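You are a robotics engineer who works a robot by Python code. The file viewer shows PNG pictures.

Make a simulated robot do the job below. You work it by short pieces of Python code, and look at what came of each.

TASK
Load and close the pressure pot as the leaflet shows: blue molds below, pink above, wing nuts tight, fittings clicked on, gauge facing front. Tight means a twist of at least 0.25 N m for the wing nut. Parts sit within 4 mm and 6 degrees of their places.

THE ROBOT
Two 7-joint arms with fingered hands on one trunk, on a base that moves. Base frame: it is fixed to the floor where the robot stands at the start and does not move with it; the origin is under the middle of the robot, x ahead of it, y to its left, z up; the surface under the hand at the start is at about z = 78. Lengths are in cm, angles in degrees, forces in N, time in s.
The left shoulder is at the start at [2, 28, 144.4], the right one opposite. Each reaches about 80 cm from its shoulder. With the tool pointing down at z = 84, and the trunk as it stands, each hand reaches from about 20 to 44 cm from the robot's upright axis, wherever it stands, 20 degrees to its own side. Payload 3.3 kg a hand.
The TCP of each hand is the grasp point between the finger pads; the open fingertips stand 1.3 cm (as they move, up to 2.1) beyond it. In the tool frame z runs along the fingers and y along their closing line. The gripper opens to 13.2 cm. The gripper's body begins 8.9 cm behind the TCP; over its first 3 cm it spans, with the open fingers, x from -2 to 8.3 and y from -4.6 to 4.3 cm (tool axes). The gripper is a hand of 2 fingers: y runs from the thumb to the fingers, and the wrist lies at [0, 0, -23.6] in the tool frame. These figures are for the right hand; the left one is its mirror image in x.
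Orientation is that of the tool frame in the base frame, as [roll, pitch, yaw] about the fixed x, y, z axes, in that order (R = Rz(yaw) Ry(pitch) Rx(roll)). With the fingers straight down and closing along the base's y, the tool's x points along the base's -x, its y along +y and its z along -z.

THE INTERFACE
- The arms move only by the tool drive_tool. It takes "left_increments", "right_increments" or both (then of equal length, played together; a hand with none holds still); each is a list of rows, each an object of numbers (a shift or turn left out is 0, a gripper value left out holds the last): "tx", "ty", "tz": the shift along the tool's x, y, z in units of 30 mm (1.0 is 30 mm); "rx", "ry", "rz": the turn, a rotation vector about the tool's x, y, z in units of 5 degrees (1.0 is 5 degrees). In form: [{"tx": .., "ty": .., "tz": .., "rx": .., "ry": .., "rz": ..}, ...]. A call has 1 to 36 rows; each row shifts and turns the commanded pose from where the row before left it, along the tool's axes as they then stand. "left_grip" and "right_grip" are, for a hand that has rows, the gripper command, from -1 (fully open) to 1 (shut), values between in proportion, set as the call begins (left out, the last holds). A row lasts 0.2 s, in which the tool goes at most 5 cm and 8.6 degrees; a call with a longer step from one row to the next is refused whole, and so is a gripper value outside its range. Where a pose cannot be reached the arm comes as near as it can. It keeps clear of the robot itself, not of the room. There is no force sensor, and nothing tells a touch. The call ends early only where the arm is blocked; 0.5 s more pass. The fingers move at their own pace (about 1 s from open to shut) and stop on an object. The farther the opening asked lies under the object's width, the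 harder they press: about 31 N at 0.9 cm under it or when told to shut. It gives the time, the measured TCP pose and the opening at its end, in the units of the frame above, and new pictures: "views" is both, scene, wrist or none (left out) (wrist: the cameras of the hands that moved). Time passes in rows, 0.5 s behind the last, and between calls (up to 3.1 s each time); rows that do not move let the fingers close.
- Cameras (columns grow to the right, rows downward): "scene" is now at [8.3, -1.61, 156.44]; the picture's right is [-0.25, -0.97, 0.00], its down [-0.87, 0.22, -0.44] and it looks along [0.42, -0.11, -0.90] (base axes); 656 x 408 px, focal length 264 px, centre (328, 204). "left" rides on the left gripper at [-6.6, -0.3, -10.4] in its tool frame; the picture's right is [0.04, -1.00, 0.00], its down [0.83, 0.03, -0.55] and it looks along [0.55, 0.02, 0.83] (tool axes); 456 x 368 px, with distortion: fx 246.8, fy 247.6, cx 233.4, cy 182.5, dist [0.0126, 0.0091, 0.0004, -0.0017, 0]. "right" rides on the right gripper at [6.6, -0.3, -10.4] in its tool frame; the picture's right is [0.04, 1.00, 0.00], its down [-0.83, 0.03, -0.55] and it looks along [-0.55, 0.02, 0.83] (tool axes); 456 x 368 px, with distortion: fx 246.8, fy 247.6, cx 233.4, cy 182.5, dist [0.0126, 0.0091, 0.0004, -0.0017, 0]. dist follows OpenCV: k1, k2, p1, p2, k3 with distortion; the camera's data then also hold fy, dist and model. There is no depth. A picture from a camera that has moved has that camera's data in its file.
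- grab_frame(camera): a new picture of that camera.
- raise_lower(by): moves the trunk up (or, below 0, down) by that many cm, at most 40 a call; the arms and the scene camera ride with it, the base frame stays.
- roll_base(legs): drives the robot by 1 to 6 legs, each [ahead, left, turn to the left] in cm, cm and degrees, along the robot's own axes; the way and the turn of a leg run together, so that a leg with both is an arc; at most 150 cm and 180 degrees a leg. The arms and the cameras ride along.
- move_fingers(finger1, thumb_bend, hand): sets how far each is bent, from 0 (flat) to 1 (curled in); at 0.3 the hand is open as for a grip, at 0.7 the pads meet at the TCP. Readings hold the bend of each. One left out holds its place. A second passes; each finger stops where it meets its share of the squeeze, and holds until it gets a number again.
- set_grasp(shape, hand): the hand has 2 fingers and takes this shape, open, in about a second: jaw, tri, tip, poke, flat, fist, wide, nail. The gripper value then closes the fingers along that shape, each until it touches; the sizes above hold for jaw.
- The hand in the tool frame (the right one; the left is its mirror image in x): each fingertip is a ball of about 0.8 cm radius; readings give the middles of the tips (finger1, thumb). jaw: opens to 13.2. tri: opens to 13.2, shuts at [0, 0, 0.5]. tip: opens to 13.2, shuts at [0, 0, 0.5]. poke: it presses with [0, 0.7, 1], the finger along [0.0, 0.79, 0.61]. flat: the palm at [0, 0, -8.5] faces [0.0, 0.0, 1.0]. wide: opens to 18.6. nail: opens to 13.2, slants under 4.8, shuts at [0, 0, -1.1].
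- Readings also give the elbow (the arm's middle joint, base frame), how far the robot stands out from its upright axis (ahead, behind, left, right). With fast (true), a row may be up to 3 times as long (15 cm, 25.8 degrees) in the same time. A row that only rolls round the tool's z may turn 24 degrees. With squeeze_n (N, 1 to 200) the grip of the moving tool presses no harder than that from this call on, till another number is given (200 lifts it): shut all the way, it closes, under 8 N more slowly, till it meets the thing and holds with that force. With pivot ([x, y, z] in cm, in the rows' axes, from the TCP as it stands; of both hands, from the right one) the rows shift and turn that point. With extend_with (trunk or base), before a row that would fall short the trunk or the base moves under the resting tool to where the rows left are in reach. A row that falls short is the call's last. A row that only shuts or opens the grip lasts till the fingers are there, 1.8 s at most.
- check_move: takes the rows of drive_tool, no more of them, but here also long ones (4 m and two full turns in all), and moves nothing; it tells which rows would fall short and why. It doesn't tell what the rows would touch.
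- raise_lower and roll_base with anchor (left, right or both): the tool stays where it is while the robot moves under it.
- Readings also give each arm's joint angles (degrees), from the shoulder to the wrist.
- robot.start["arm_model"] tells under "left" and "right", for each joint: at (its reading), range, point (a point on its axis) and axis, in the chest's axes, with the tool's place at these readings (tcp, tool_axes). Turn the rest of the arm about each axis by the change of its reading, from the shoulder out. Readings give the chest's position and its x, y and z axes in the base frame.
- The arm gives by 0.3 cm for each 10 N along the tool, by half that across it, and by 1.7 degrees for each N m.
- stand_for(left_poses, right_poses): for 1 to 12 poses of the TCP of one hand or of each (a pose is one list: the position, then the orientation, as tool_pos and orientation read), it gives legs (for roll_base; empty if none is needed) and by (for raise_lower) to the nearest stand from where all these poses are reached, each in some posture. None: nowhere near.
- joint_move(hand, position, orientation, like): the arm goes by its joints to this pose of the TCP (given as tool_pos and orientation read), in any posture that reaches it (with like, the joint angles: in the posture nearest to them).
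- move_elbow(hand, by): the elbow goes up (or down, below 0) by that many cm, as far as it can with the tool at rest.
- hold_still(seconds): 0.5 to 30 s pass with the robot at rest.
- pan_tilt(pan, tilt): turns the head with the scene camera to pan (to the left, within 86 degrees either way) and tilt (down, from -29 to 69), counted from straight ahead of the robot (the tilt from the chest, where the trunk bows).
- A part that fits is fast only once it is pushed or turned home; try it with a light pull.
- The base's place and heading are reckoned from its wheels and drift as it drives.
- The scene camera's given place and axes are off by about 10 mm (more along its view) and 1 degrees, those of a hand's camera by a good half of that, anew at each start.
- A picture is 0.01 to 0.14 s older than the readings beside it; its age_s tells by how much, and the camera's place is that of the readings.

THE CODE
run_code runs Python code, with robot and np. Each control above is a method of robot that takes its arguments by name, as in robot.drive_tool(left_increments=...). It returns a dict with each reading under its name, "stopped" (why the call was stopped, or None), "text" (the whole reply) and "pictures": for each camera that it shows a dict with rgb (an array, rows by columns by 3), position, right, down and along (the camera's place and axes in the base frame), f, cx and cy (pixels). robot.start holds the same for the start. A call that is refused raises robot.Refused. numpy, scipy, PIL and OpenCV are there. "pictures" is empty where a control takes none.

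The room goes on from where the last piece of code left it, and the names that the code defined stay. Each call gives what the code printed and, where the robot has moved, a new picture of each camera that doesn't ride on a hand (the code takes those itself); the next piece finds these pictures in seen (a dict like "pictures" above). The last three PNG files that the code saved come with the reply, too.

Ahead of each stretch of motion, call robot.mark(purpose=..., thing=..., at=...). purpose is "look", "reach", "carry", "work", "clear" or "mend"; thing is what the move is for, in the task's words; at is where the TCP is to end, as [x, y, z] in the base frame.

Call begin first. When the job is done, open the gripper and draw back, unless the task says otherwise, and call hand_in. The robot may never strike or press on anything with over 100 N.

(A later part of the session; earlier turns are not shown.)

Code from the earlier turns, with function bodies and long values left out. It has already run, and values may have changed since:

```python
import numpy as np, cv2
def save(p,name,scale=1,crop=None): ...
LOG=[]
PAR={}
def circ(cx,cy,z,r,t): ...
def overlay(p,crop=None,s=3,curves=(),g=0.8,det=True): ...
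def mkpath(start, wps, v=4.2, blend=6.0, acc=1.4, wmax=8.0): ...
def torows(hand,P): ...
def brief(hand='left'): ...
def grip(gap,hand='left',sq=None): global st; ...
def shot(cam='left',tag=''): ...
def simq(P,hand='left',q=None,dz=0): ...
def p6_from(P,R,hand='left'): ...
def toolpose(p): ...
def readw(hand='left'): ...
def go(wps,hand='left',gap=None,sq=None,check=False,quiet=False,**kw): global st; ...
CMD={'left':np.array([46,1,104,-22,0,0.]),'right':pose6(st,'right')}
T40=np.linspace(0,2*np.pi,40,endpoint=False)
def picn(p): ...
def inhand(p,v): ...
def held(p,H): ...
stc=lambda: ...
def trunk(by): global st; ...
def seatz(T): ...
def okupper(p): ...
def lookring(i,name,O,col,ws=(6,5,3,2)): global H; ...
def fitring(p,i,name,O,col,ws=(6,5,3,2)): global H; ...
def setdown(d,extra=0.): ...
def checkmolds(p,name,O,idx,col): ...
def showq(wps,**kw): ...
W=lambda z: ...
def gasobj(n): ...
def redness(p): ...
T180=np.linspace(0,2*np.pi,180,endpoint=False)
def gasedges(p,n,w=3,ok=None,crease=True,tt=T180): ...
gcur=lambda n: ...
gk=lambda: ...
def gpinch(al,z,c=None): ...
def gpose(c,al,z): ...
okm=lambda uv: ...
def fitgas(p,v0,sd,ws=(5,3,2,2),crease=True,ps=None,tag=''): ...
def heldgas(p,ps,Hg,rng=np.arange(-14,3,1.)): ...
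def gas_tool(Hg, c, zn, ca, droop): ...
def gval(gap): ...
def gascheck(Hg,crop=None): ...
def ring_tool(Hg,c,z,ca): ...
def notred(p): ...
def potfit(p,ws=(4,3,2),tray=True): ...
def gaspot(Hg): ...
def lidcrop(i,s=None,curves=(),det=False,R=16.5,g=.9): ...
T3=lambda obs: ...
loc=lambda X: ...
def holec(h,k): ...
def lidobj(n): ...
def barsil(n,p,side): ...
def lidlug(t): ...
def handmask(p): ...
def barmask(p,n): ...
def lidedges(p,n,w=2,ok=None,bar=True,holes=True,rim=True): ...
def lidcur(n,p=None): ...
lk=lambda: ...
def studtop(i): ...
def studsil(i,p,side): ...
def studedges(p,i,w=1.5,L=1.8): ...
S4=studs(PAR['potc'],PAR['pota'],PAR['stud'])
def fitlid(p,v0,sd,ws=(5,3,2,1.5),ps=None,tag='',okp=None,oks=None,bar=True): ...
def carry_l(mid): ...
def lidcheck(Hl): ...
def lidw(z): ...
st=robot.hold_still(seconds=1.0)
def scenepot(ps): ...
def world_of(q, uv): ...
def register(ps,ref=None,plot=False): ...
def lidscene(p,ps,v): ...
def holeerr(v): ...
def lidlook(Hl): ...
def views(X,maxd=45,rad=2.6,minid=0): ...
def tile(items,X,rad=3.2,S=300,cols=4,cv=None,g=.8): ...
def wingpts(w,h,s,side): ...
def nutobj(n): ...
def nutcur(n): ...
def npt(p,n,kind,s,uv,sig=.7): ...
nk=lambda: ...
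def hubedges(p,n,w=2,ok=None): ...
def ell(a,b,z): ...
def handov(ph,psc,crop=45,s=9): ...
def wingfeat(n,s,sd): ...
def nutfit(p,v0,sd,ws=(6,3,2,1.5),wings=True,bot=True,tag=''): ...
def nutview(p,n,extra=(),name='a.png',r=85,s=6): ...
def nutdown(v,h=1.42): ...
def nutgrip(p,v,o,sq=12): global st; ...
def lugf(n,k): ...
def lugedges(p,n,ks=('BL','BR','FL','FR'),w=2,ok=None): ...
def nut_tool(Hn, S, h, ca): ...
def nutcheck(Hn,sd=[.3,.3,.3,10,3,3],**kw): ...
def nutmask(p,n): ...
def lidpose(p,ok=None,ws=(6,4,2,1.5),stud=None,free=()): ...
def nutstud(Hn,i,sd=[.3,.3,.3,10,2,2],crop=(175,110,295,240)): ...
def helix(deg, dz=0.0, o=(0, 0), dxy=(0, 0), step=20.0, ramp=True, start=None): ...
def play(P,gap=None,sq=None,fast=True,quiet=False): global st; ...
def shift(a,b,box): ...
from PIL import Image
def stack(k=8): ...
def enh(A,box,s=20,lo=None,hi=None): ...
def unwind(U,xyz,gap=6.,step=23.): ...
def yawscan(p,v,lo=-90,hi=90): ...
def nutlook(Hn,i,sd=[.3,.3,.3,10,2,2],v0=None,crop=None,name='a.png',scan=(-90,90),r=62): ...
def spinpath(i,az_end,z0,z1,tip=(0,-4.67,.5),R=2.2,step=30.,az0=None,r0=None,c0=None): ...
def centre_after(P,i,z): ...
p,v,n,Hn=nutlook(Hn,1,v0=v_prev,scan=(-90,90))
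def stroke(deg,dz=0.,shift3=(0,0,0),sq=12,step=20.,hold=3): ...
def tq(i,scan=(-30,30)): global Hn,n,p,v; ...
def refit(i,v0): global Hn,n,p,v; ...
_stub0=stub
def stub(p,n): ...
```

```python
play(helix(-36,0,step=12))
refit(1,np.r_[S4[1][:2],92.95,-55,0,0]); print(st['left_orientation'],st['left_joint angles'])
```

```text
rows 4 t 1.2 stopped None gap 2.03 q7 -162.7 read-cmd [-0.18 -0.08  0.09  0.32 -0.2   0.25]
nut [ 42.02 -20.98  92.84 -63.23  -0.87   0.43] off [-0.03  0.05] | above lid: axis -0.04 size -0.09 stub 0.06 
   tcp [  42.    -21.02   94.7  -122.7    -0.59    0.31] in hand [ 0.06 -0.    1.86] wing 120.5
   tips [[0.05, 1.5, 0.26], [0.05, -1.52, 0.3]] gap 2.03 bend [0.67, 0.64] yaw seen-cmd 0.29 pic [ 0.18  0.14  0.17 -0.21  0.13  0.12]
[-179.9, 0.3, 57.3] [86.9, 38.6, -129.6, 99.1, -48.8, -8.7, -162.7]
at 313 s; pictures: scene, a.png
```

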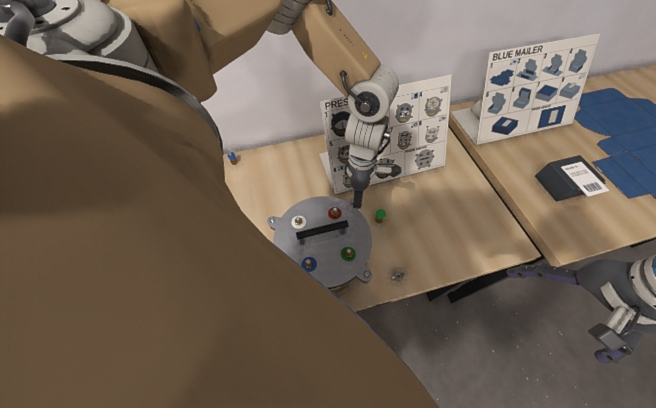

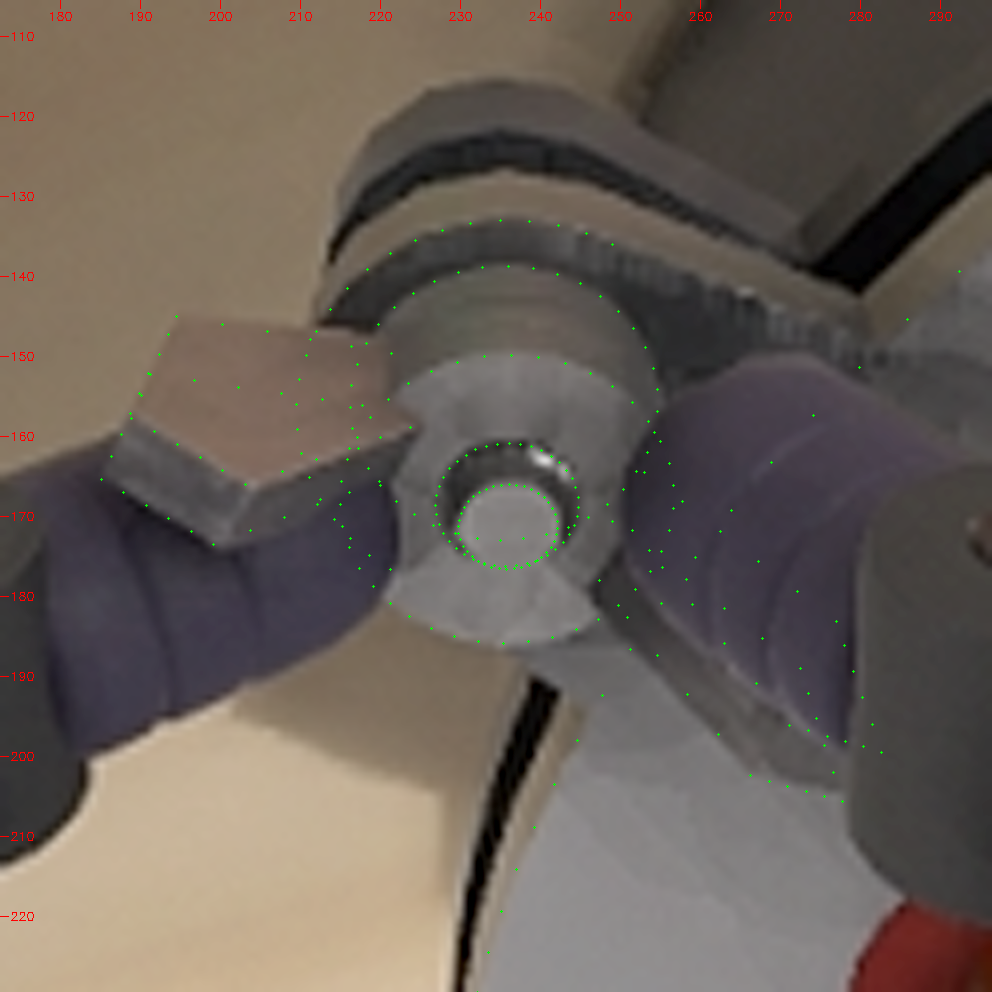

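```python
L=lidobj('lidp'); print(list(L))
cv=[f(T180) for k,f in L.items()]+[circ(*S4[i],.29,T40[::4]) for i in range(4)]
# compare with picture 157 (same hand angle, before the nut was seated)
q0=[q for q in LOG if q['id']==157][0]
e_=PAR[picn(p)].copy(); PAR[picn(p)][:]=0
I1=overlay(p,(0,0,456,368),2,curves=cv,g=.8,det=False); PAR[picn(p)][:]=e_
I0=overlay(q0,(0,0,456,368),2,curves=cv,g=.8,det=False)
save(I0,'a.png'); save(I1,'b.png'); print(p6_from(*toolpose(q0)),PAR[picn(q0)])
```

```text
['hBL', 'hBR', 'hFL', 'hFR', 'white', 'red', 'blue', 'green', 'rim', 'rimb']
[  41.99  -21.08   94.81 -119.04    0.05   -0.07] [ 0.16  0.05  0.14 -0.04 -0.07  0.22]
at 313 s; pictures: a.png, b.png
```

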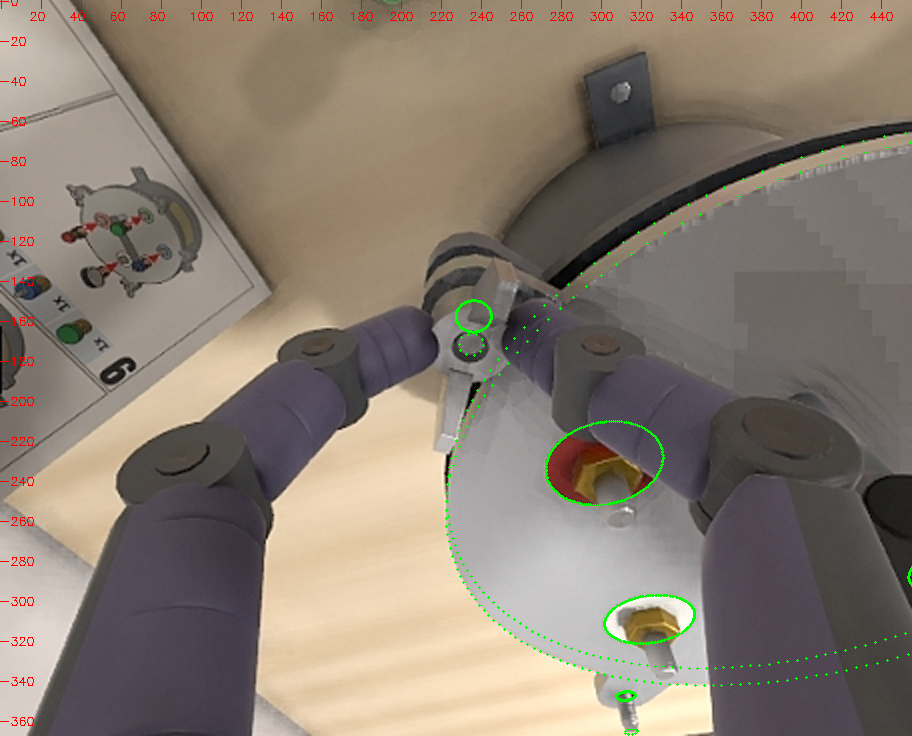

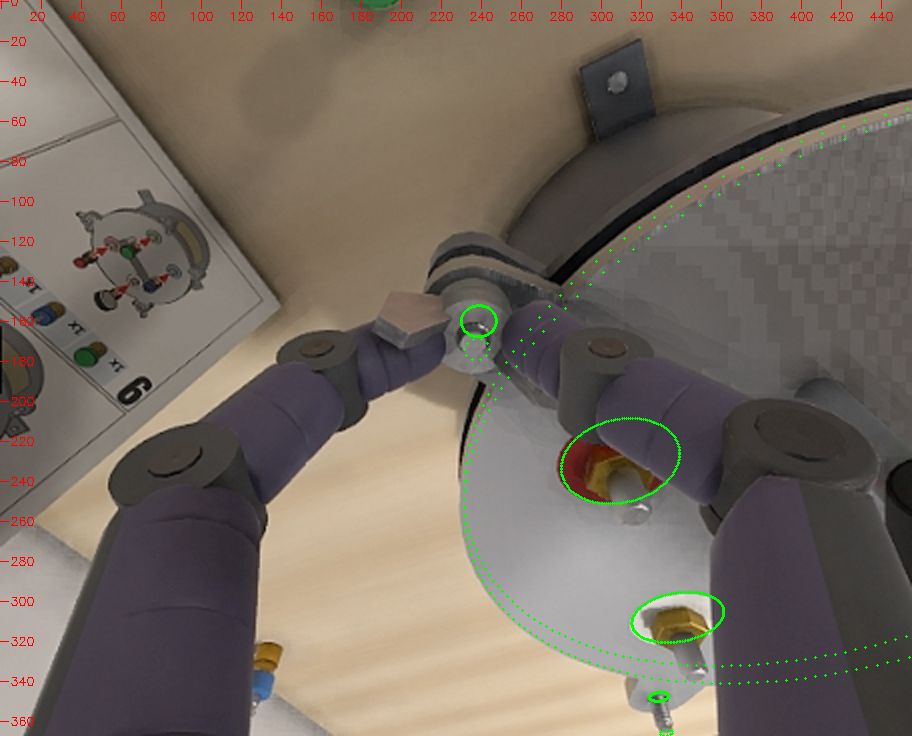

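```python
A1=stack(6); A0=q0['rgb'].astype(float)
a=np.hstack([enh(A0,(290,328,338,368),16,60,240),enh(A1,(306,328,354,368),16,60,240)])
b=np.hstack([enh(A0,(408,52,456,92),16,0,200),enh(A1,(408,38,456,78),16,0,200)])
Image.fromarray(np.vstack([a,b])).save('a.png')
```

```text
at 313 s; pictures: a.png
```

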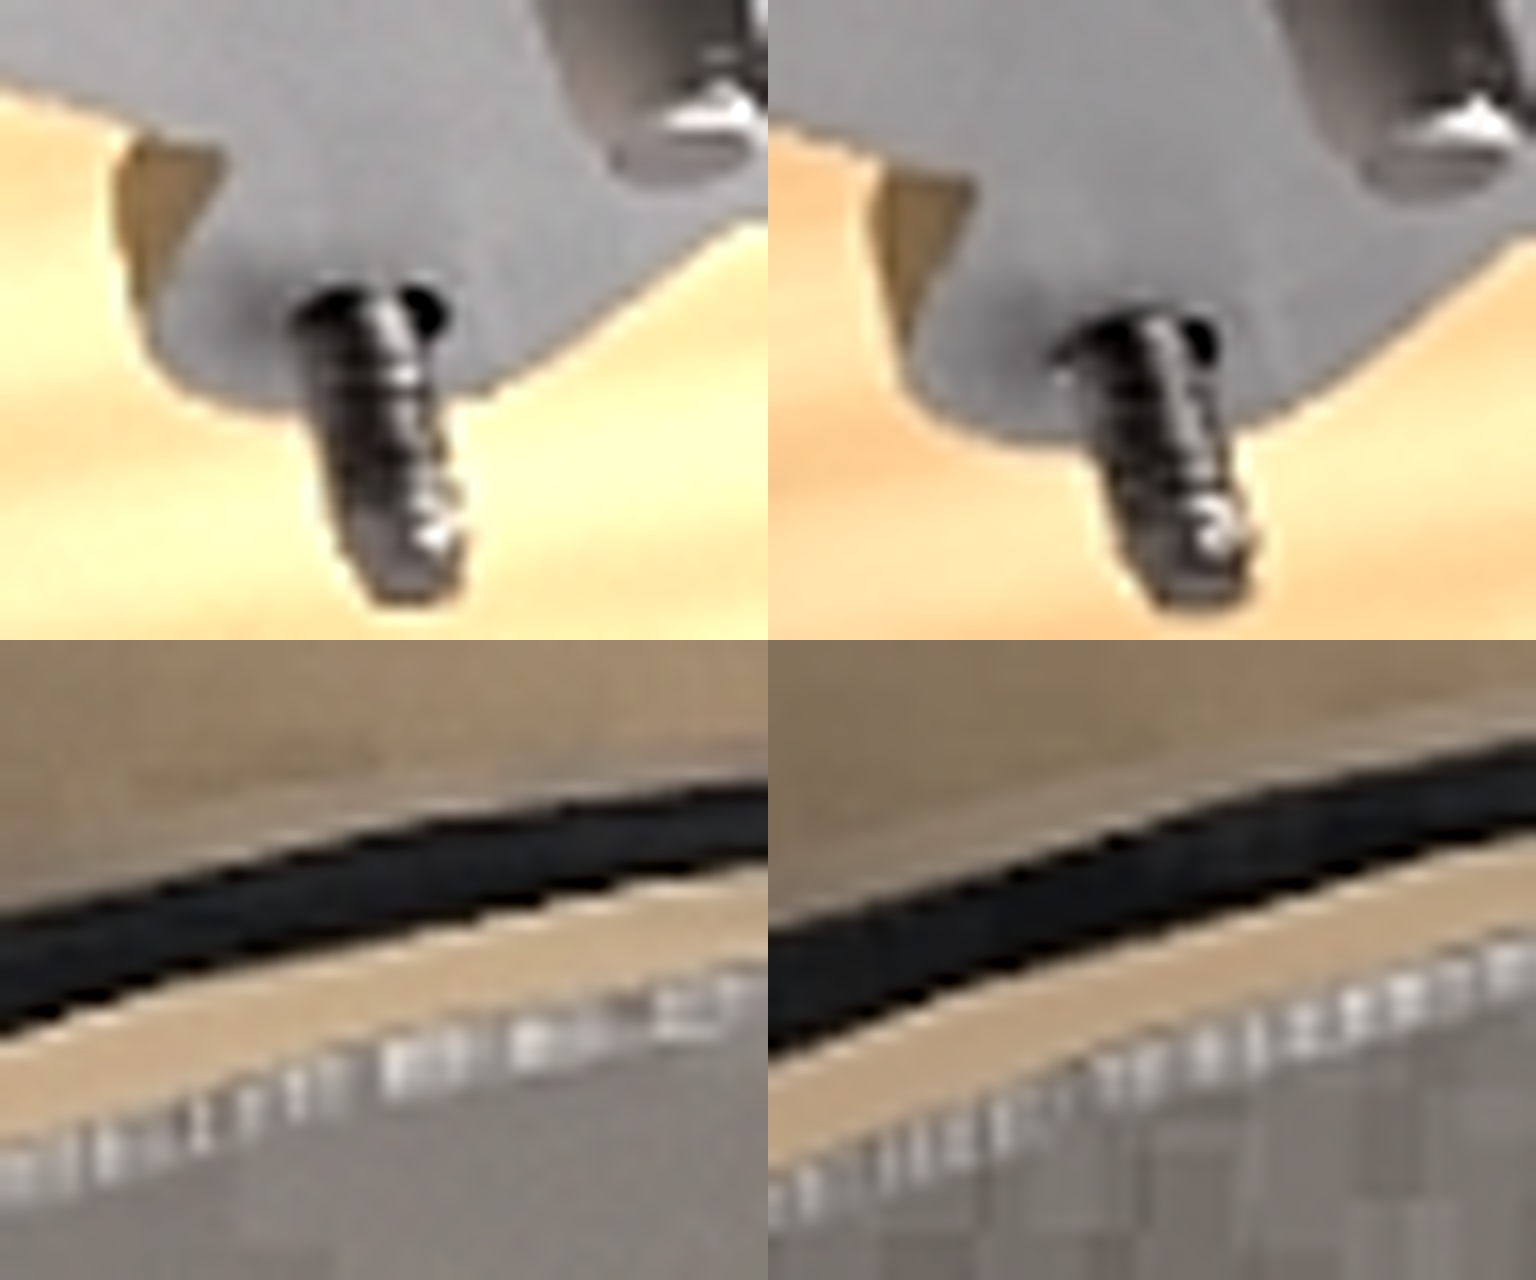

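```python
robot.mark(purpose='clear',thing='wing nut',at=[42.0,-21.0,99.0])
pB=shot(); AB=stack(4)
c=CMD['left'].copy(); play(np.array([c,c+[0,0,0.02,0,0,0],c+[0,0,0.04,0,0,0]]),gap=4.0,fast=False)
pC=shot(); AC=stack(4)
def rotdiff(A,B,pa,mask=None):
    # rigid image motion of the far background between two stacks, as a turn about the tool's axis (deg) and shifts
    ga=cv2.cvtColor(A.astype(np.uint8),cv2.COLOR_RGB2GRAY); gb=cv2.cvtColor(B.astype(np.uint8),cv2.COLOR_RGB2GRAY)
    m=np.full(ga.shape,255,np.uint8); cv2.fillPoly(m,[np.array([[0,368],[30,220],[130,140],[200,110],[280,110],[340,140],[456,200],[456,368],[335,368],[335,280],[270,215],[200,215],[140,280],[140,368]])],0)
    pts=cv2.goodFeaturesToTrack(ga,200,.01,6,mask=m); nx,s_,e_=cv2.calcOpticalFlowPyrLK(ga,gb,pts,None,winSize=(13,13)); a=pts[s_[:,0]==1,0]; b=nx[s_[:,0]==1,0]
    return a,b
a,b=rotdiff(AB,AC,pB); M,inl=cv2.estimateAffinePartial2D(a,b,ransacReprojThreshold=.5); print(len(a),inl.sum(),'image turn deg',np.degrees(np.arctan2(M[1,0],M[0,0])),'median flow',np.median(b-a,0))
print(st['left_orientation'],st['left_joint angles'])
refit(1,np.r_[S4[1][:2],92.95,-63,0,0])
```

```text
rows 2 t 1.5 stopped None gap 4.11 q7 -163.1 read-cmd [-0.03 -0.02 -0.13 -0.08 -0.17  0.11]
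184 80 image turn deg -0.3855033239680962 median flow [0.47 0.25]
[-180.0, 0.2, 56.9] [86.9, 38.5, -129.6, 98.8, -48.8, -8.5, -163.1]
nut [ 42.05 -20.95  92.77 -62.6   -1.51  -0.42] off [-0.    0.08] | above lid: axis -0.03 size -0.16 stub 0.09 
   tcp [  42.12  -20.89   94.47 -123.     -0.84    0.14] in hand [-0.07 -0.04  1.7 ] wing 119.6
   tips [[-0.06, 2.97, 0.57], [-0.04, -2.92, 0.47]] gap 4.11 bend [0.58, 0.58] yaw seen-cmd -0.01 pic [ 0.32  0.06  0.3  -0.56  0.36  0.25]
at 315 s; pictures: scene, a.png
```

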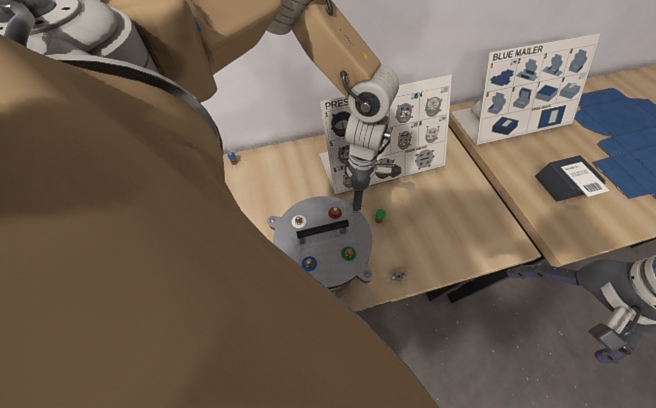

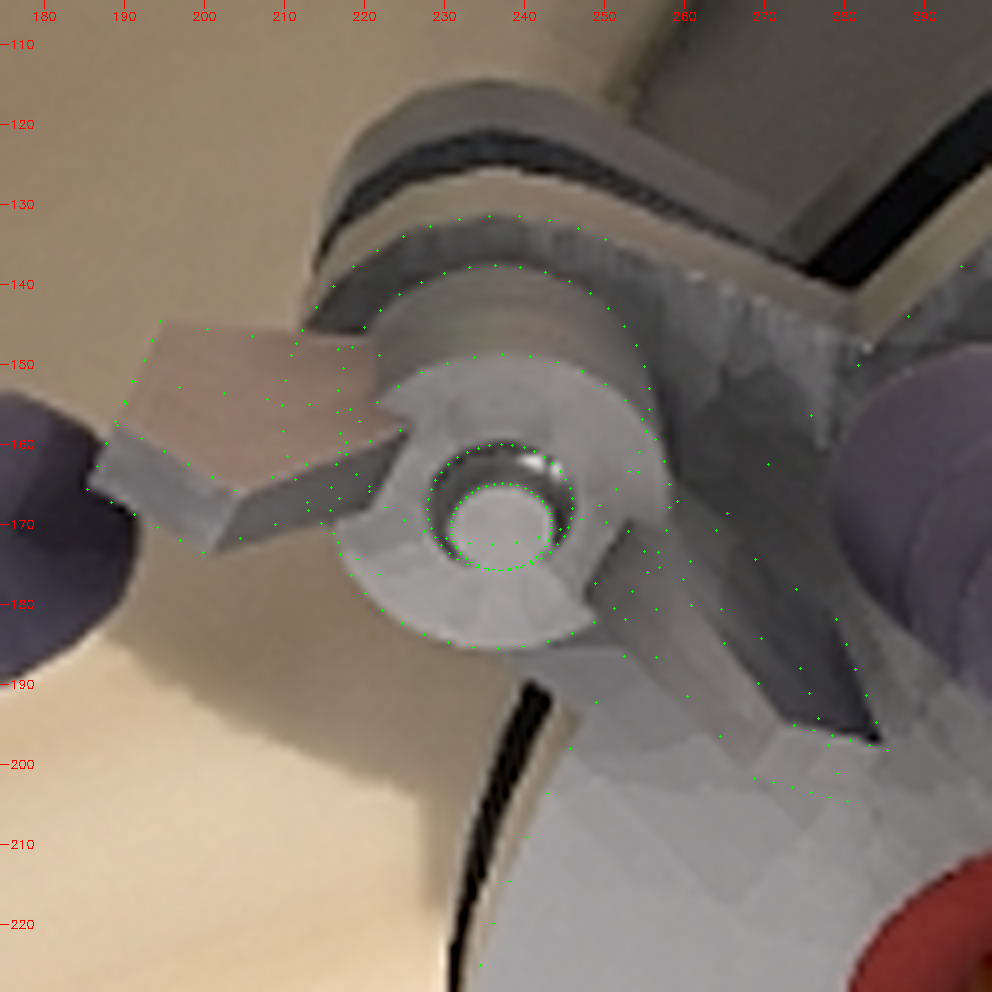

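```python
print(PAR['n2'],PAR['n1'],PAR['n3'],CMD['left'])
wps=[np.r_[42.05,-21.04,97.6,-123,0,0],np.r_[39,-22.5,99,-85,0,0],np.r_[27,-26,98,35,0,0],np.r_[22,-24.74,92,105,0,0],np.r_[21.99,-24.74,87.4,125,0,0]]
P=mkpath(CMD['left'],wps,v=4.2,blend=3.,wmax=22); print(np.round(P,1))
print(robot.check_move(left_increments=torows('left',P))['text'])
Q=simq(P); print(Q if not isinstance(Q,tuple) else Q[0])
```

```text
[ 21.99 -24.74  78.08  84.6    0.    -0.  ] [ 42.33  22.9   78.07 -14.19   0.    -0.  ] [ 90.18  33.71  78.08 -24.7   -0.    -0.  ] [  42.22  -20.99   94.69 -122.99    0.      0.  ]
[[  42.2  -21.    94.7 -123.     0.     0. ]
 [  42.1  -21.    95.8 -122.8    0.     0. ]
 [  41.4  -21.3   97.8 -115.     0.     0. ]
 [  39.9  -22.1   98.6  -96.2    0.     0. ]
 [  38.   -22.8   98.9  -75.3    0.     0. ]
 [  35.9  -23.4   98.7  -54.5    0.     0. ]
 [  33.9  -24.    98.6  -33.6    0.     0. ]
 [  31.8  -24.6   98.4  -12.8    0.     0. ]
 [  29.7  -25.2   98.2    8.1    0.     0. ]
 [  27.6  -25.8   97.9   28.9    0.     0. ]
 [  25.9  -25.7   96.7   49.8    0.     0. ]
 [  24.5  -25.4   94.9   70.7    0.     0. ]
 [  23.   -25.    93.1   91.5    0.     0. ]
 [  22.1  -24.8   90.7  109.9    0.     0. ]
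 [  22.   -24.7   88.4  120.6    0.     0. ]
 [  22.   -24.7   87.4  125.     0.     0. ]]
every row is in reach
left fingertips at the last pose, as now bent (base frame): [[19.6, -26.3, 86.9], [24.3, -23.0, 86.9]]
[[  42.22  -20.99   94.69 -122.99   86.64   37.84 -129.62   97.02  -48.78   -7.35 -163.79    0.      0.     53.35  -11.08  138.65]
 [  42.14  -21.01   95.79 -122.82   88.33   38.44 -129.27   98.83  -50.19   -7.05 -162.68    0.      0.     53.58  -10.97  139.38]
 [  41.41  -21.35   97.81 -115.01   90.6    38.66 -127.08  101.44  -53.78   -6.39 -152.66    0.      0.     53.63  -11.02  140.42]
 [  39.89  -22.07   98.57  -96.2    89.76   36.97 -123.22  101.16  -57.18   -6.34 -132.      0.      0.     52.9   -11.65  140.22]
 [  38.02  -22.78   98.89  -75.35   88.02   34.48 -119.18  100.05  -60.34   -6.71 -109.3     0.      0.     51.83  -12.47  139.62]
 [  35.95  -23.39   98.75  -54.49   85.6    31.41 -115.35   98.16  -63.07   -7.55  -86.87    0.      0.     50.49  -13.34  138.66]
 [  33.86  -24.     98.57  -33.63   83.19   28.16 -111.63   95.78  -65.81   -8.45  -64.85    0.      0.     49.02  -14.15  137.65]
 [  31.78  -24.61   98.4   -12.77   80.83   24.75 -108.01   92.88  -68.55   -9.42  -43.29    0.      0.     47.43  -14.86  136.62]
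 [  29.69  -25.21   98.22    8.08   78.55   21.18 -104.49   89.44  -71.23  -10.53  -22.22    0.      0.     45.72  -15.47  135.6 ]
 [  27.65  -25.75   97.94   28.94   76.21   17.53 -101.15   85.5   -73.67  -11.95   -1.7     0.      0.     43.92  -15.94  134.53]
 [  25.94  -25.73   96.73   49.8    72.76   14.54  -98.39   81.67  -74.89  -14.7    18.02    0.      0.     42.39  -15.98  132.92]
 [  24.45  -25.36   94.94   70.65   68.58   11.93  -95.89   77.7   -75.19  -18.27   36.94    0.      0.     40.99  -15.66  130.99]
 [  22.97  -24.98   93.15   91.51   64.39    9.19  -93.2    73.11  -75.13  -21.98   55.06    0.      0.     39.5   -15.17  129.11]
 [  22.1   -24.77   90.66  109.91   59.95    6.85  -91.16   66.84  -72.85  -25.3    68.15    0.      0.     38.18  -14.38  127.18]
 [  21.99  -24.74   88.41  120.62   56.82    5.41  -90.41   61.06  -69.42  -26.72   73.27    0.      0.     37.33  -13.68  125.85]
 [  21.99  -24.74   87.4   125.     55.5     4.7   -90.11   58.28  -67.71  -27.11   75.      0.      0.     36.92  -13.36  125.31]]
at 315 s; pictures: scene
```

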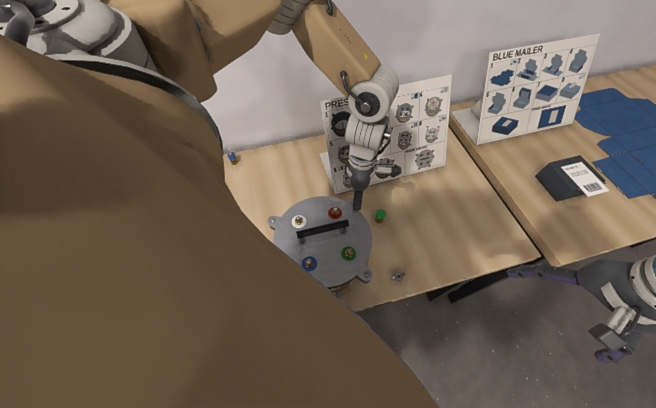

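```python
robot.mark(purpose='reach',thing='wing nut',at=[21.99,-24.74,79.4])
play(P,gap=3.6)
trunk(-4)
print(CMD['left'],readw())
p=shot(); v0=PAR['n2'].copy(); v0[2]=77.95
v,n=nutfit(p,v0,[1,1,.3,10,.01,.01],ws=(8,4,2,1.5)); print(v,yawscan(p,v),inhand(p,v)[0],p6_from(*toolpose(p))); nutview(p,n,r=50,s=8)
save(overlay(p,(0,0,456,368),2,curves=[],g=.8,det=False),'b.png')
```

```text
rows 15 t 3.6 stopped None gap 3.56 q7 80.7 read-cmd [-0.17 -0.05 -0.15 -0.07  0.02  0.14]
t=319.3 left [ 21.98 -24.72  83.4  124.8    0.03   0.14] gap 3.56 tips [[0.0, 2.56, 0.52], [-0.02, -2.67, 0.52]] q [48.5, 5.4, -74.5, 58.3, -72.5, -39.5, 67.3] elbow [37.17, -11.77, 119.12] chest z 137.82 
   trunk moved -4.02000000000001 chest [5.95, 7.93, 137.82] [[0.1424, -0.9898, -0.0055], [0.9898, 0.1424, -0.0002], [0.001, -0.0054, 1.0]] read-cmd [-0.03 -0.07  0.   -0.17  0.03  0.14] right [2.15, -32.19, 105.71]
[ 21.99 -24.74  83.4  125.     0.     0.  ] [ 21.96 -24.81  83.4  124.83   0.03   0.14]
[ 21.78 -24.65  77.96  82.87   0.     0.  ] (np.float64(84.3719132801437), np.float64(3.2591967553959127), (np.float64(2.035878665662426), np.float64(61.8719132801437))) [-0.11 -0.11  5.56] [ 21.76 -24.82  83.53 124.85   0.2    0.08]
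at 319 s; pictures: scene, a.png, b.png
```

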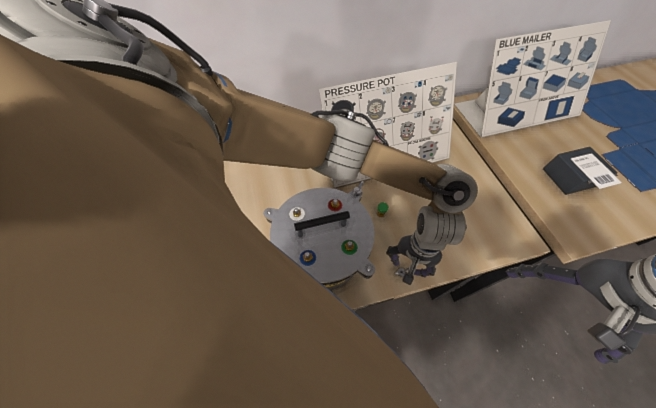

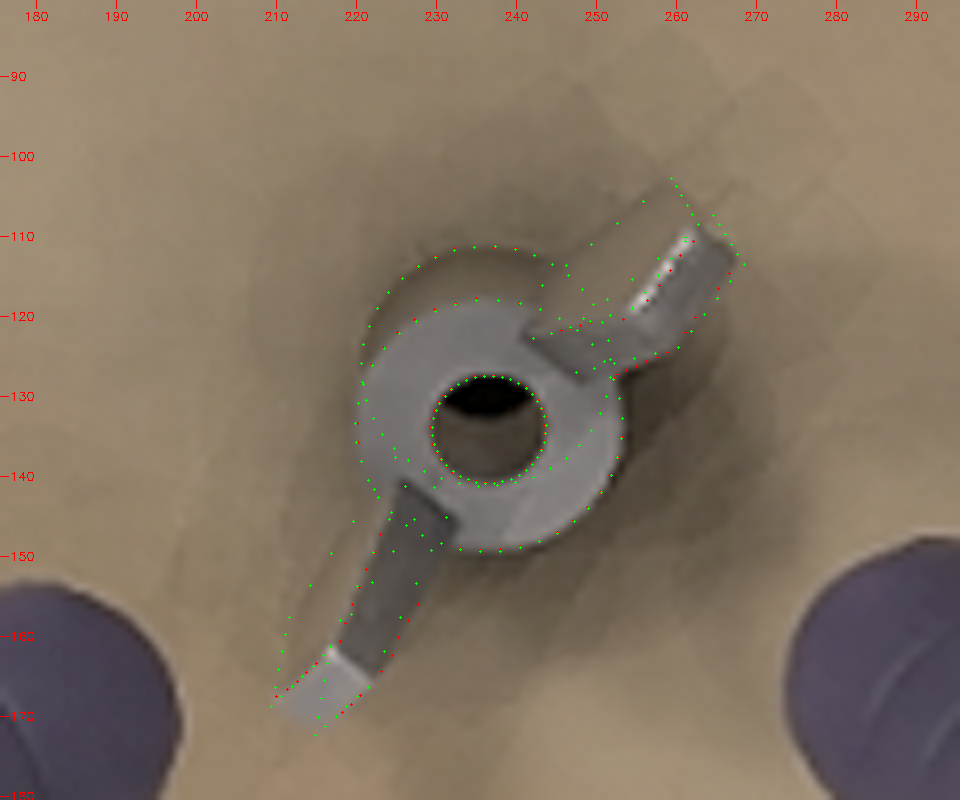

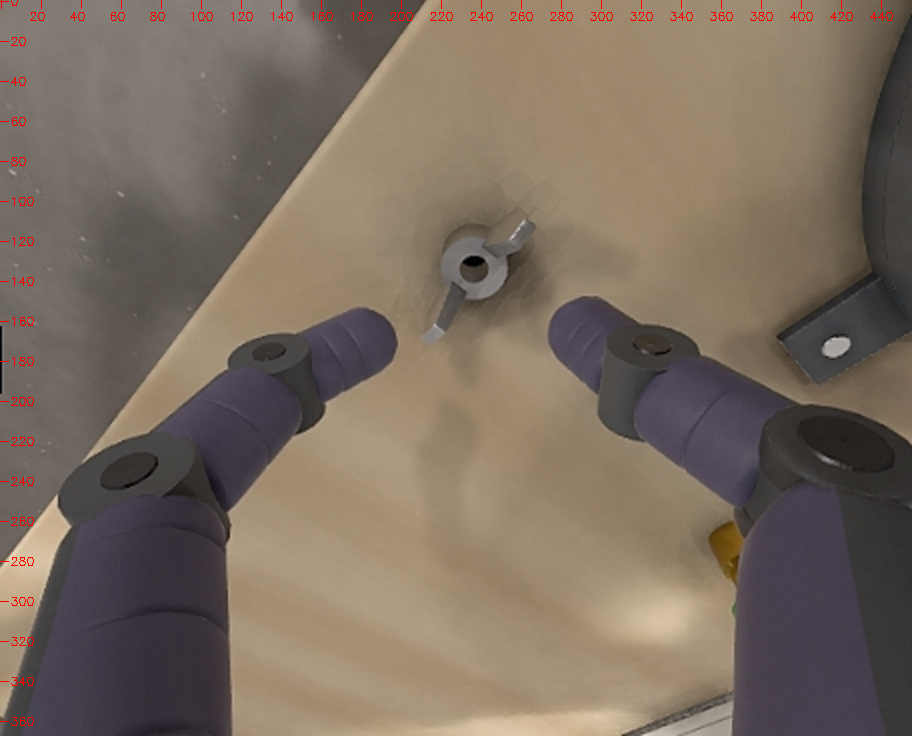

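```python
def nutdown2(p,v,h=1.48):
    P_,R_=toolpose(p); dd=v[:3]+[0,0,h]-P_; w=CMD['left'].copy(); w[:3]+=dd
    go([(w+[0,0,.7,0,0,0],1.5),(w,.5)],blend=.05,quiet=True)
    p=shot(); v,n=nutfit(p,v,[1,1,.25,5,.01,.01]); o=inhand(p,v)[0]; print('nut',v,'in hand',o,'read-cmd',readw()-CMD['left']); return p,v,n,o
p,v,n,o=nutdown2(p,v); nutview(p,n,r=55,s=8)
if abs(o[0])<.13 and abs(o[1])<.3 and 1.3<o[2]<1.68:
    grip(0,sq=12)
    p=shot(); v,n=nutfit(p,v,[1,1,.25,8,1,1]); Hn=inhand(p,v); print('nut',v,'in hand',Hn[0]); nutview(p,n,r=55,s=8,name='b.png')
```

```text
rows 5 read-cmd [-0.14 -0.17  0.15 -0.17  0.08  0.06]
nut [ 21.89 -24.72  77.97  82.95   0.     0.  ] in hand [ 0.02 -0.06  1.53] read-cmd [-0.14 -0.17  0.15 -0.17  0.08  0.06]
t=321.3 left [ 21.86 -24.59  79.37 125.     0.08   0.06] gap 2.21 tips [[0.06, 1.91, 0.55], [0.0, -1.82, 0.46]] q [46.3, 2.3, -78.1, 47.5, -61.9, -36.4, 57.7] elbow [35.33, -10.65, 117.94] chest z 137.82 
nut [ 21.8  -24.69  78.08  84.08   1.49   0.56] in hand [-0.05  0.07  1.55]
at 321 s; pictures: scene, a.png, b.png
```

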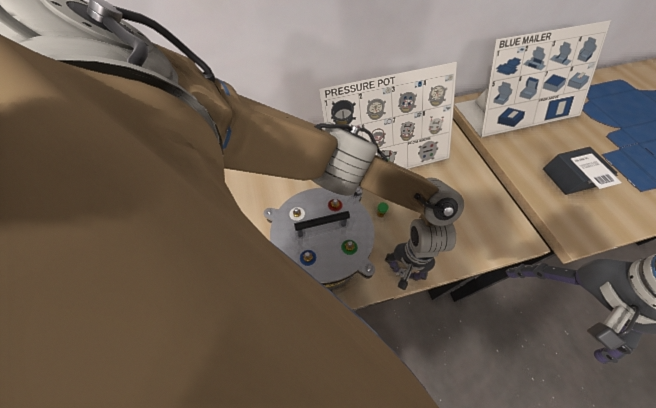

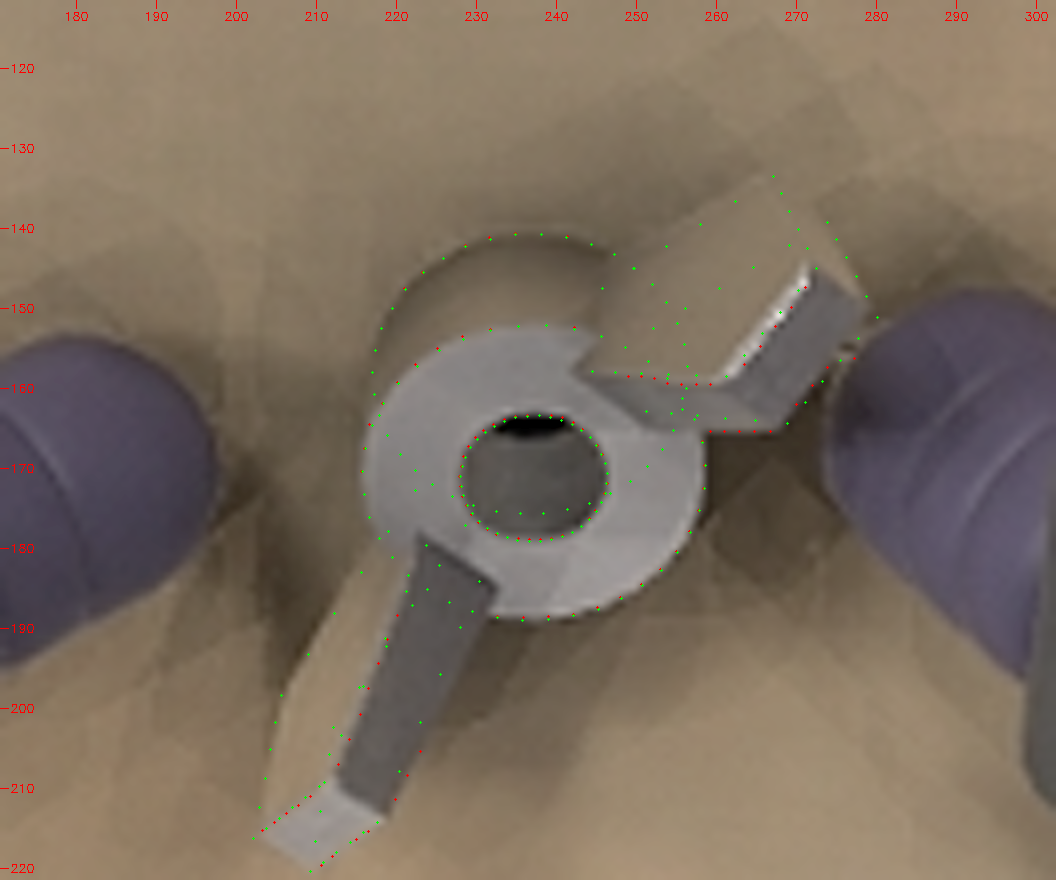

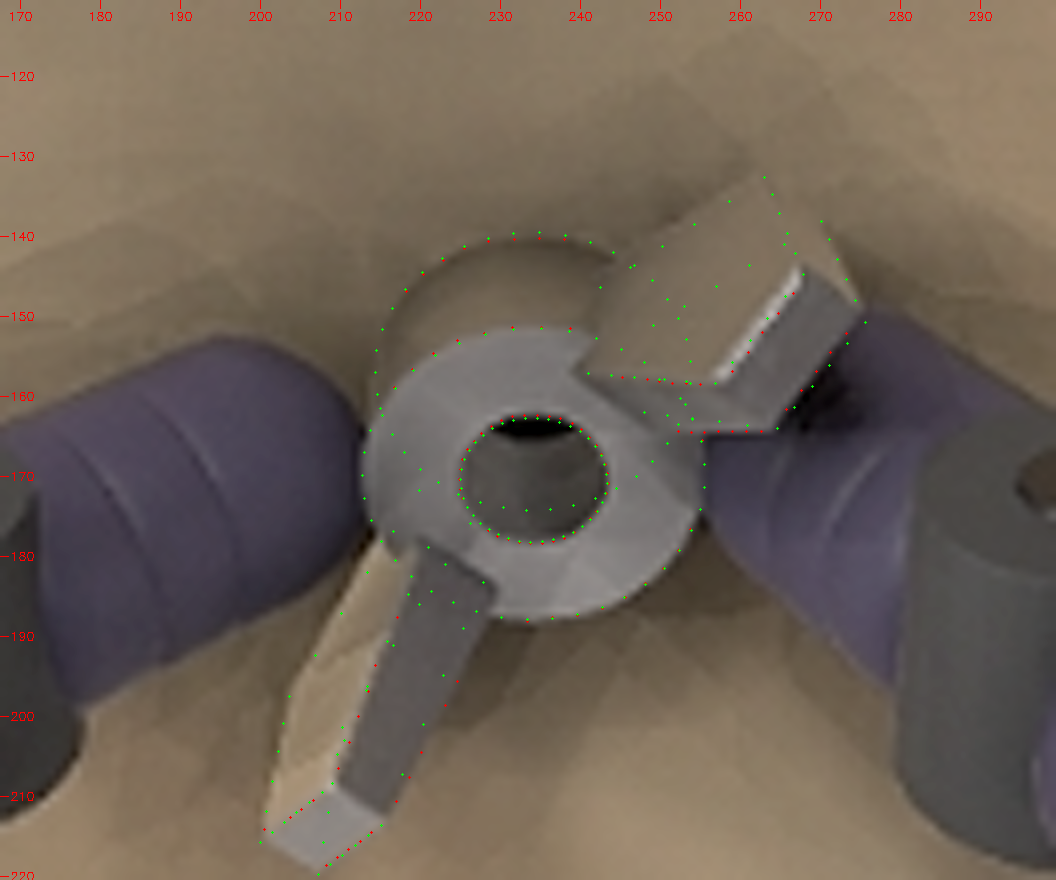

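```python
st=robot.hold_still(seconds=.5); brief()
p=shot(); v,n=nutfit(p,v,[1,1,.25,8,2,2]); Hn=inhand(p,v); print('nut',v,'in hand',Hn[0],np.degrees(Hn[1][:2,2]))
c=CMD['left'].copy()
def carrypath(i,ca,h=1.2,via=()):
    c=CMD['left'].copy(); T=nut_tool(Hn,S4[i],h,ca); return [(c+[0,0,1.2,0,0,0],1.2)]+list(via)+[T+[0,0,1.2,0,0,0],(T,1.)]
wps=carrypath(3,190,via=[np.r_[22.2,-23.5,94,160,0,0],np.r_[22.8,-19,98.6,178,0,0]])
P=mkpath(c,wps,v=4.0,blend=2.,wmax=8); print(np.round(P,1))
print(robot.check_move(left_increments=torows('left',P))['text']); print(np.round(simq(P)[-1],1))
```

```text
t=322.0 left [ 21.82 -24.59  79.32 125.     0.02   0.14] gap 1.65 tips [[-0.02, 1.55, 0.39], [-0.07, -1.39, 0.42]] q [46.2, 2.4, -78.2, 47.6, -61.8, -36.3, 57.6] elbow [35.33, -10.65, 117.94] chest z 137.81 
nut [ 21.68 -24.8   78.04  77.8   -0.66  -1.39] in hand [-0.    0.1   1.45] [-1.46  0.77]
[[ 22.  -24.6  79.3 125.    0.    0. ]
 [ 22.  -24.6  80.4 125.4   0.    0. ]
 [ 22.  -24.4  82.3 129.6   0.    0. ]
 [ 22.1 -24.2  84.8 136.2   0.    0. ]
 [ 22.1 -24.   87.6 143.3   0.    0. ]
 [ 22.1 -23.8  90.3 150.4   0.    0. ]
 [ 22.2 -23.5  93.1 157.6   0.    0. ]
 [ 22.4 -22.3  95.2 164.7   0.    0. ]
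 [ 22.6 -20.5  97.  171.9   0.    0. ]
 [ 22.9 -18.4  98.4 179.    0.    0. ]
 [ 23.3 -15.3  98.4 185.5   0.    0. ]
 [ 23.6 -13.3  98.  189.6   0.    0. ]
 [ 23.6 -13.1  97.1 190.    0.    0. ]]
left hand would fall short: row 9, 10, 11 (row 9: joint 5, 7 at its end (1 is at the shoulder); short by 0.7 cm and 2.0 degrees; another posture of the arm reaches the last pose; with extend_with the robot looks for a place from which the rows are in reach)
left fingertips at the last pose, as now bent (base frame): [[23.9, -14.6, 96.7], [23.4, -11.6, 96.7]]
[ 23.6 -13.1  97.1 190.   65.4  27.4 -90.6 111.7 -81.  -20.5 169.    4.    8.1  48.1 -12.4 126.5]
at 322 s; pictures: scene
```

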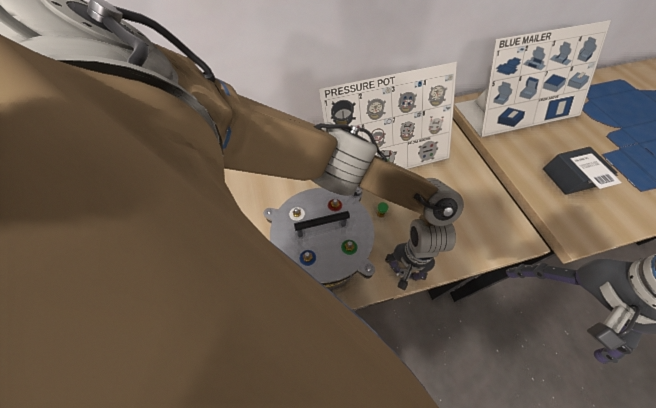

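```python
wps=carrypath(3,160,via=[np.r_[22.2,-23.5,94,145,0,0],np.r_[22.8,-19,98.3,152,0,0]])
P=mkpath(c,wps,v=4.0,blend=2.,wmax=8)
print(robot.check_move(left_increments=torows('left',P))['text'])
for dz in (0,4,7):
    e=P[-1].copy(); e[2]=95; P2=helix(-100,0,start=e); s0=P2[-1].copy(); P3=spinpath(3,-400,95.7,95.5,c0=s0)
    Q=simq(np.r_[P,P2,P3],dz=dz); print(dz,'q5 min',Q[:,8].min(),'q7 max',Q[:,10].max(),'err',Q[:,11].max(),'\n',np.round(Q[len(P)-1],1),'\n',np.round(Q[-1],1))
am=robot.start['arm_model']['left']; print([j['range'] for j in am['joints']] if 'joints' in am else am)
```

```text
every row is in reach
left fingertips at the last pose, as now bent (base frame): [[23.1, -14.5, 96.7], [24.1, -11.7, 96.7]]
0 q5 min -80.99999999999999 q7 max 168.92052775745765 err 0.0010196067465482075 
 [  23.7  -13.1   97.1  160.    78.7   15.6 -105.1  122.1  -80.3  -19.   168.2    0.     0.    42.9  -16.6  131.5] 
 [  21.3  -12.2   95.5   60.    80.9    8.4 -112.7  119.3  -73.1  -19.5   71.6    0.     0.    39.5  -17.6  132.2]
4 q5 min -80.99999999999999 q7 max 161.32340059155007 err 0.002149276457031939 
 [  23.7  -13.1   97.1  160.    70.1   16.5 -104.2  114.8  -79.9  -25.7  160.2    0.     0.    43.2  -15.2  131.4] 
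 [  21.3  -12.2   95.5   60.    74.8    8.6 -115.3  112.1  -69.6  -24.3   64.3    0.     0.    39.6  -16.8  133. ]
7 q5 min -70.1334823069375 q7 max 22.600539773383044 err 0.019579228366080195 
 [  23.7  -13.1   97.1  160.   -10.2  -10.2  -10.9  112.8  -40.  -108.6   19.4    0.     0.    27.8   12.   116.3] 
 [  21.3  -12.2   95.5   60.    -9.4  -17.2   -4.2  106.   -67.9 -109.   -60.     0.     0.    24.8   11.   117.1]
{'at': [105.7, 28.05, -117.21, 114.49, -66.54, 4.51, -95.87], 'range': [[-66.0, 170.0], [-23.0, 147.0], [-147.0, 147.0], [2.0, 144.0], [-84.0, 84.0], [-115.0, 115.0], [-172.0, 172.0]], 'point': [[1.41, 21.31, 0.11], [1.41, 27.92, 0.12], [8.82, 32.02, 2.24], [27.61, 39.39, 6.26], [32.96, 21.68, -1.35], [33.56, 21.74, -8.4], [33.6, 21.75, -13.9]], 'axis': [[0.0, -1.0, -0.0007], [-0.2745, -0.0007, 0.9616], [-0.8486, -0.4701, -0.2426], [0.0373, 0.4042, -0.9139], [-0.991, -0.1026, -0.0859], [-0.103, 0.9947, 0.0001], [-0.0072, -0.0009, 1.0]], 'slides': [False, False, False, False, False, False, False], 'tcp': [33.73, 21.76, -32.04], 'tool_axes': [[-1.0, -0.0007, -0.0072], [-0.0007, 1.0, 0.0009], [0.0072, 0.0009, -1.0]]}
at 322 s; pictures: scene
```

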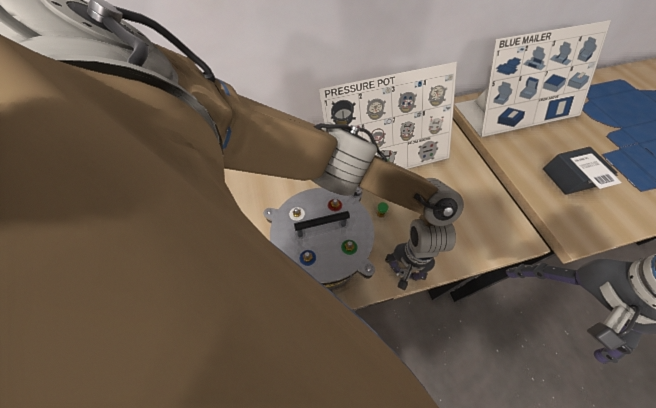

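```python
wps=carrypath(3,142,h=1.3,via=[np.r_[22.2,-23.5,94,135,0,0],np.r_[22.8,-19,98.2,139,0,0]])
P=mkpath(c,wps,v=4.0,blend=2.,wmax=8); r=robot.check_move(left_increments=torows('left',P))['text']; print(r); assert 'every row' in r
robot.mark(purpose='carry',thing='wing nut',at=[float(S4[3][0]),float(S4[3][1]),94.9])
play(P,fast=False); print(st['left_joint angles'])
p=shot(); v,n=nutfit(p,held(p,Hn),[.3,.3,.3,10,3,3],ws=(4,3,2,1.5)); Hn=inhand(p,v); print('nut',v,'in hand',Hn[0],np.degrees(Hn[1][:2,2]))
cv=nutcur(n)+[lugf('lidp','FR')(np.linspace(-1.5,1.5,24)),lidobj('lidp')['hFR'](T40[::2]),lidobj('lidp')['rim'](T180),circ(*S4[3],.29,T40[::2])]
save(overlay(p,(175,95,295,225),8,curves=cv,g=.8,det=False),'a.png'); save(overlay(p,(0,0,456,368),2,curves=[f(T180) for f in lidobj('lidp').values()],g=.8,det=False),'b.png')
```

```text
every row is in reach
left fingertips at the last pose, as now bent (base frame): [[22.7, -14.3, 96.8], [24.5, -11.9, 96.8]]
rows 10 t 3.1 stopped None gap 1.62 q7 153.1 read-cmd [-0.12 -0.1   0.09 -0.07 -0.28 -0.03]
[82.9, 13.3, -110.2, 123.7, -75.5, -18.3, 153.1]
nut [ 23.45 -13.26  96.    98.2    0.69  -0.61] in hand [-0.06  0.09  1.38] [0.   1.07]
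at 325 s; pictures: scene, a.png, b.png
```

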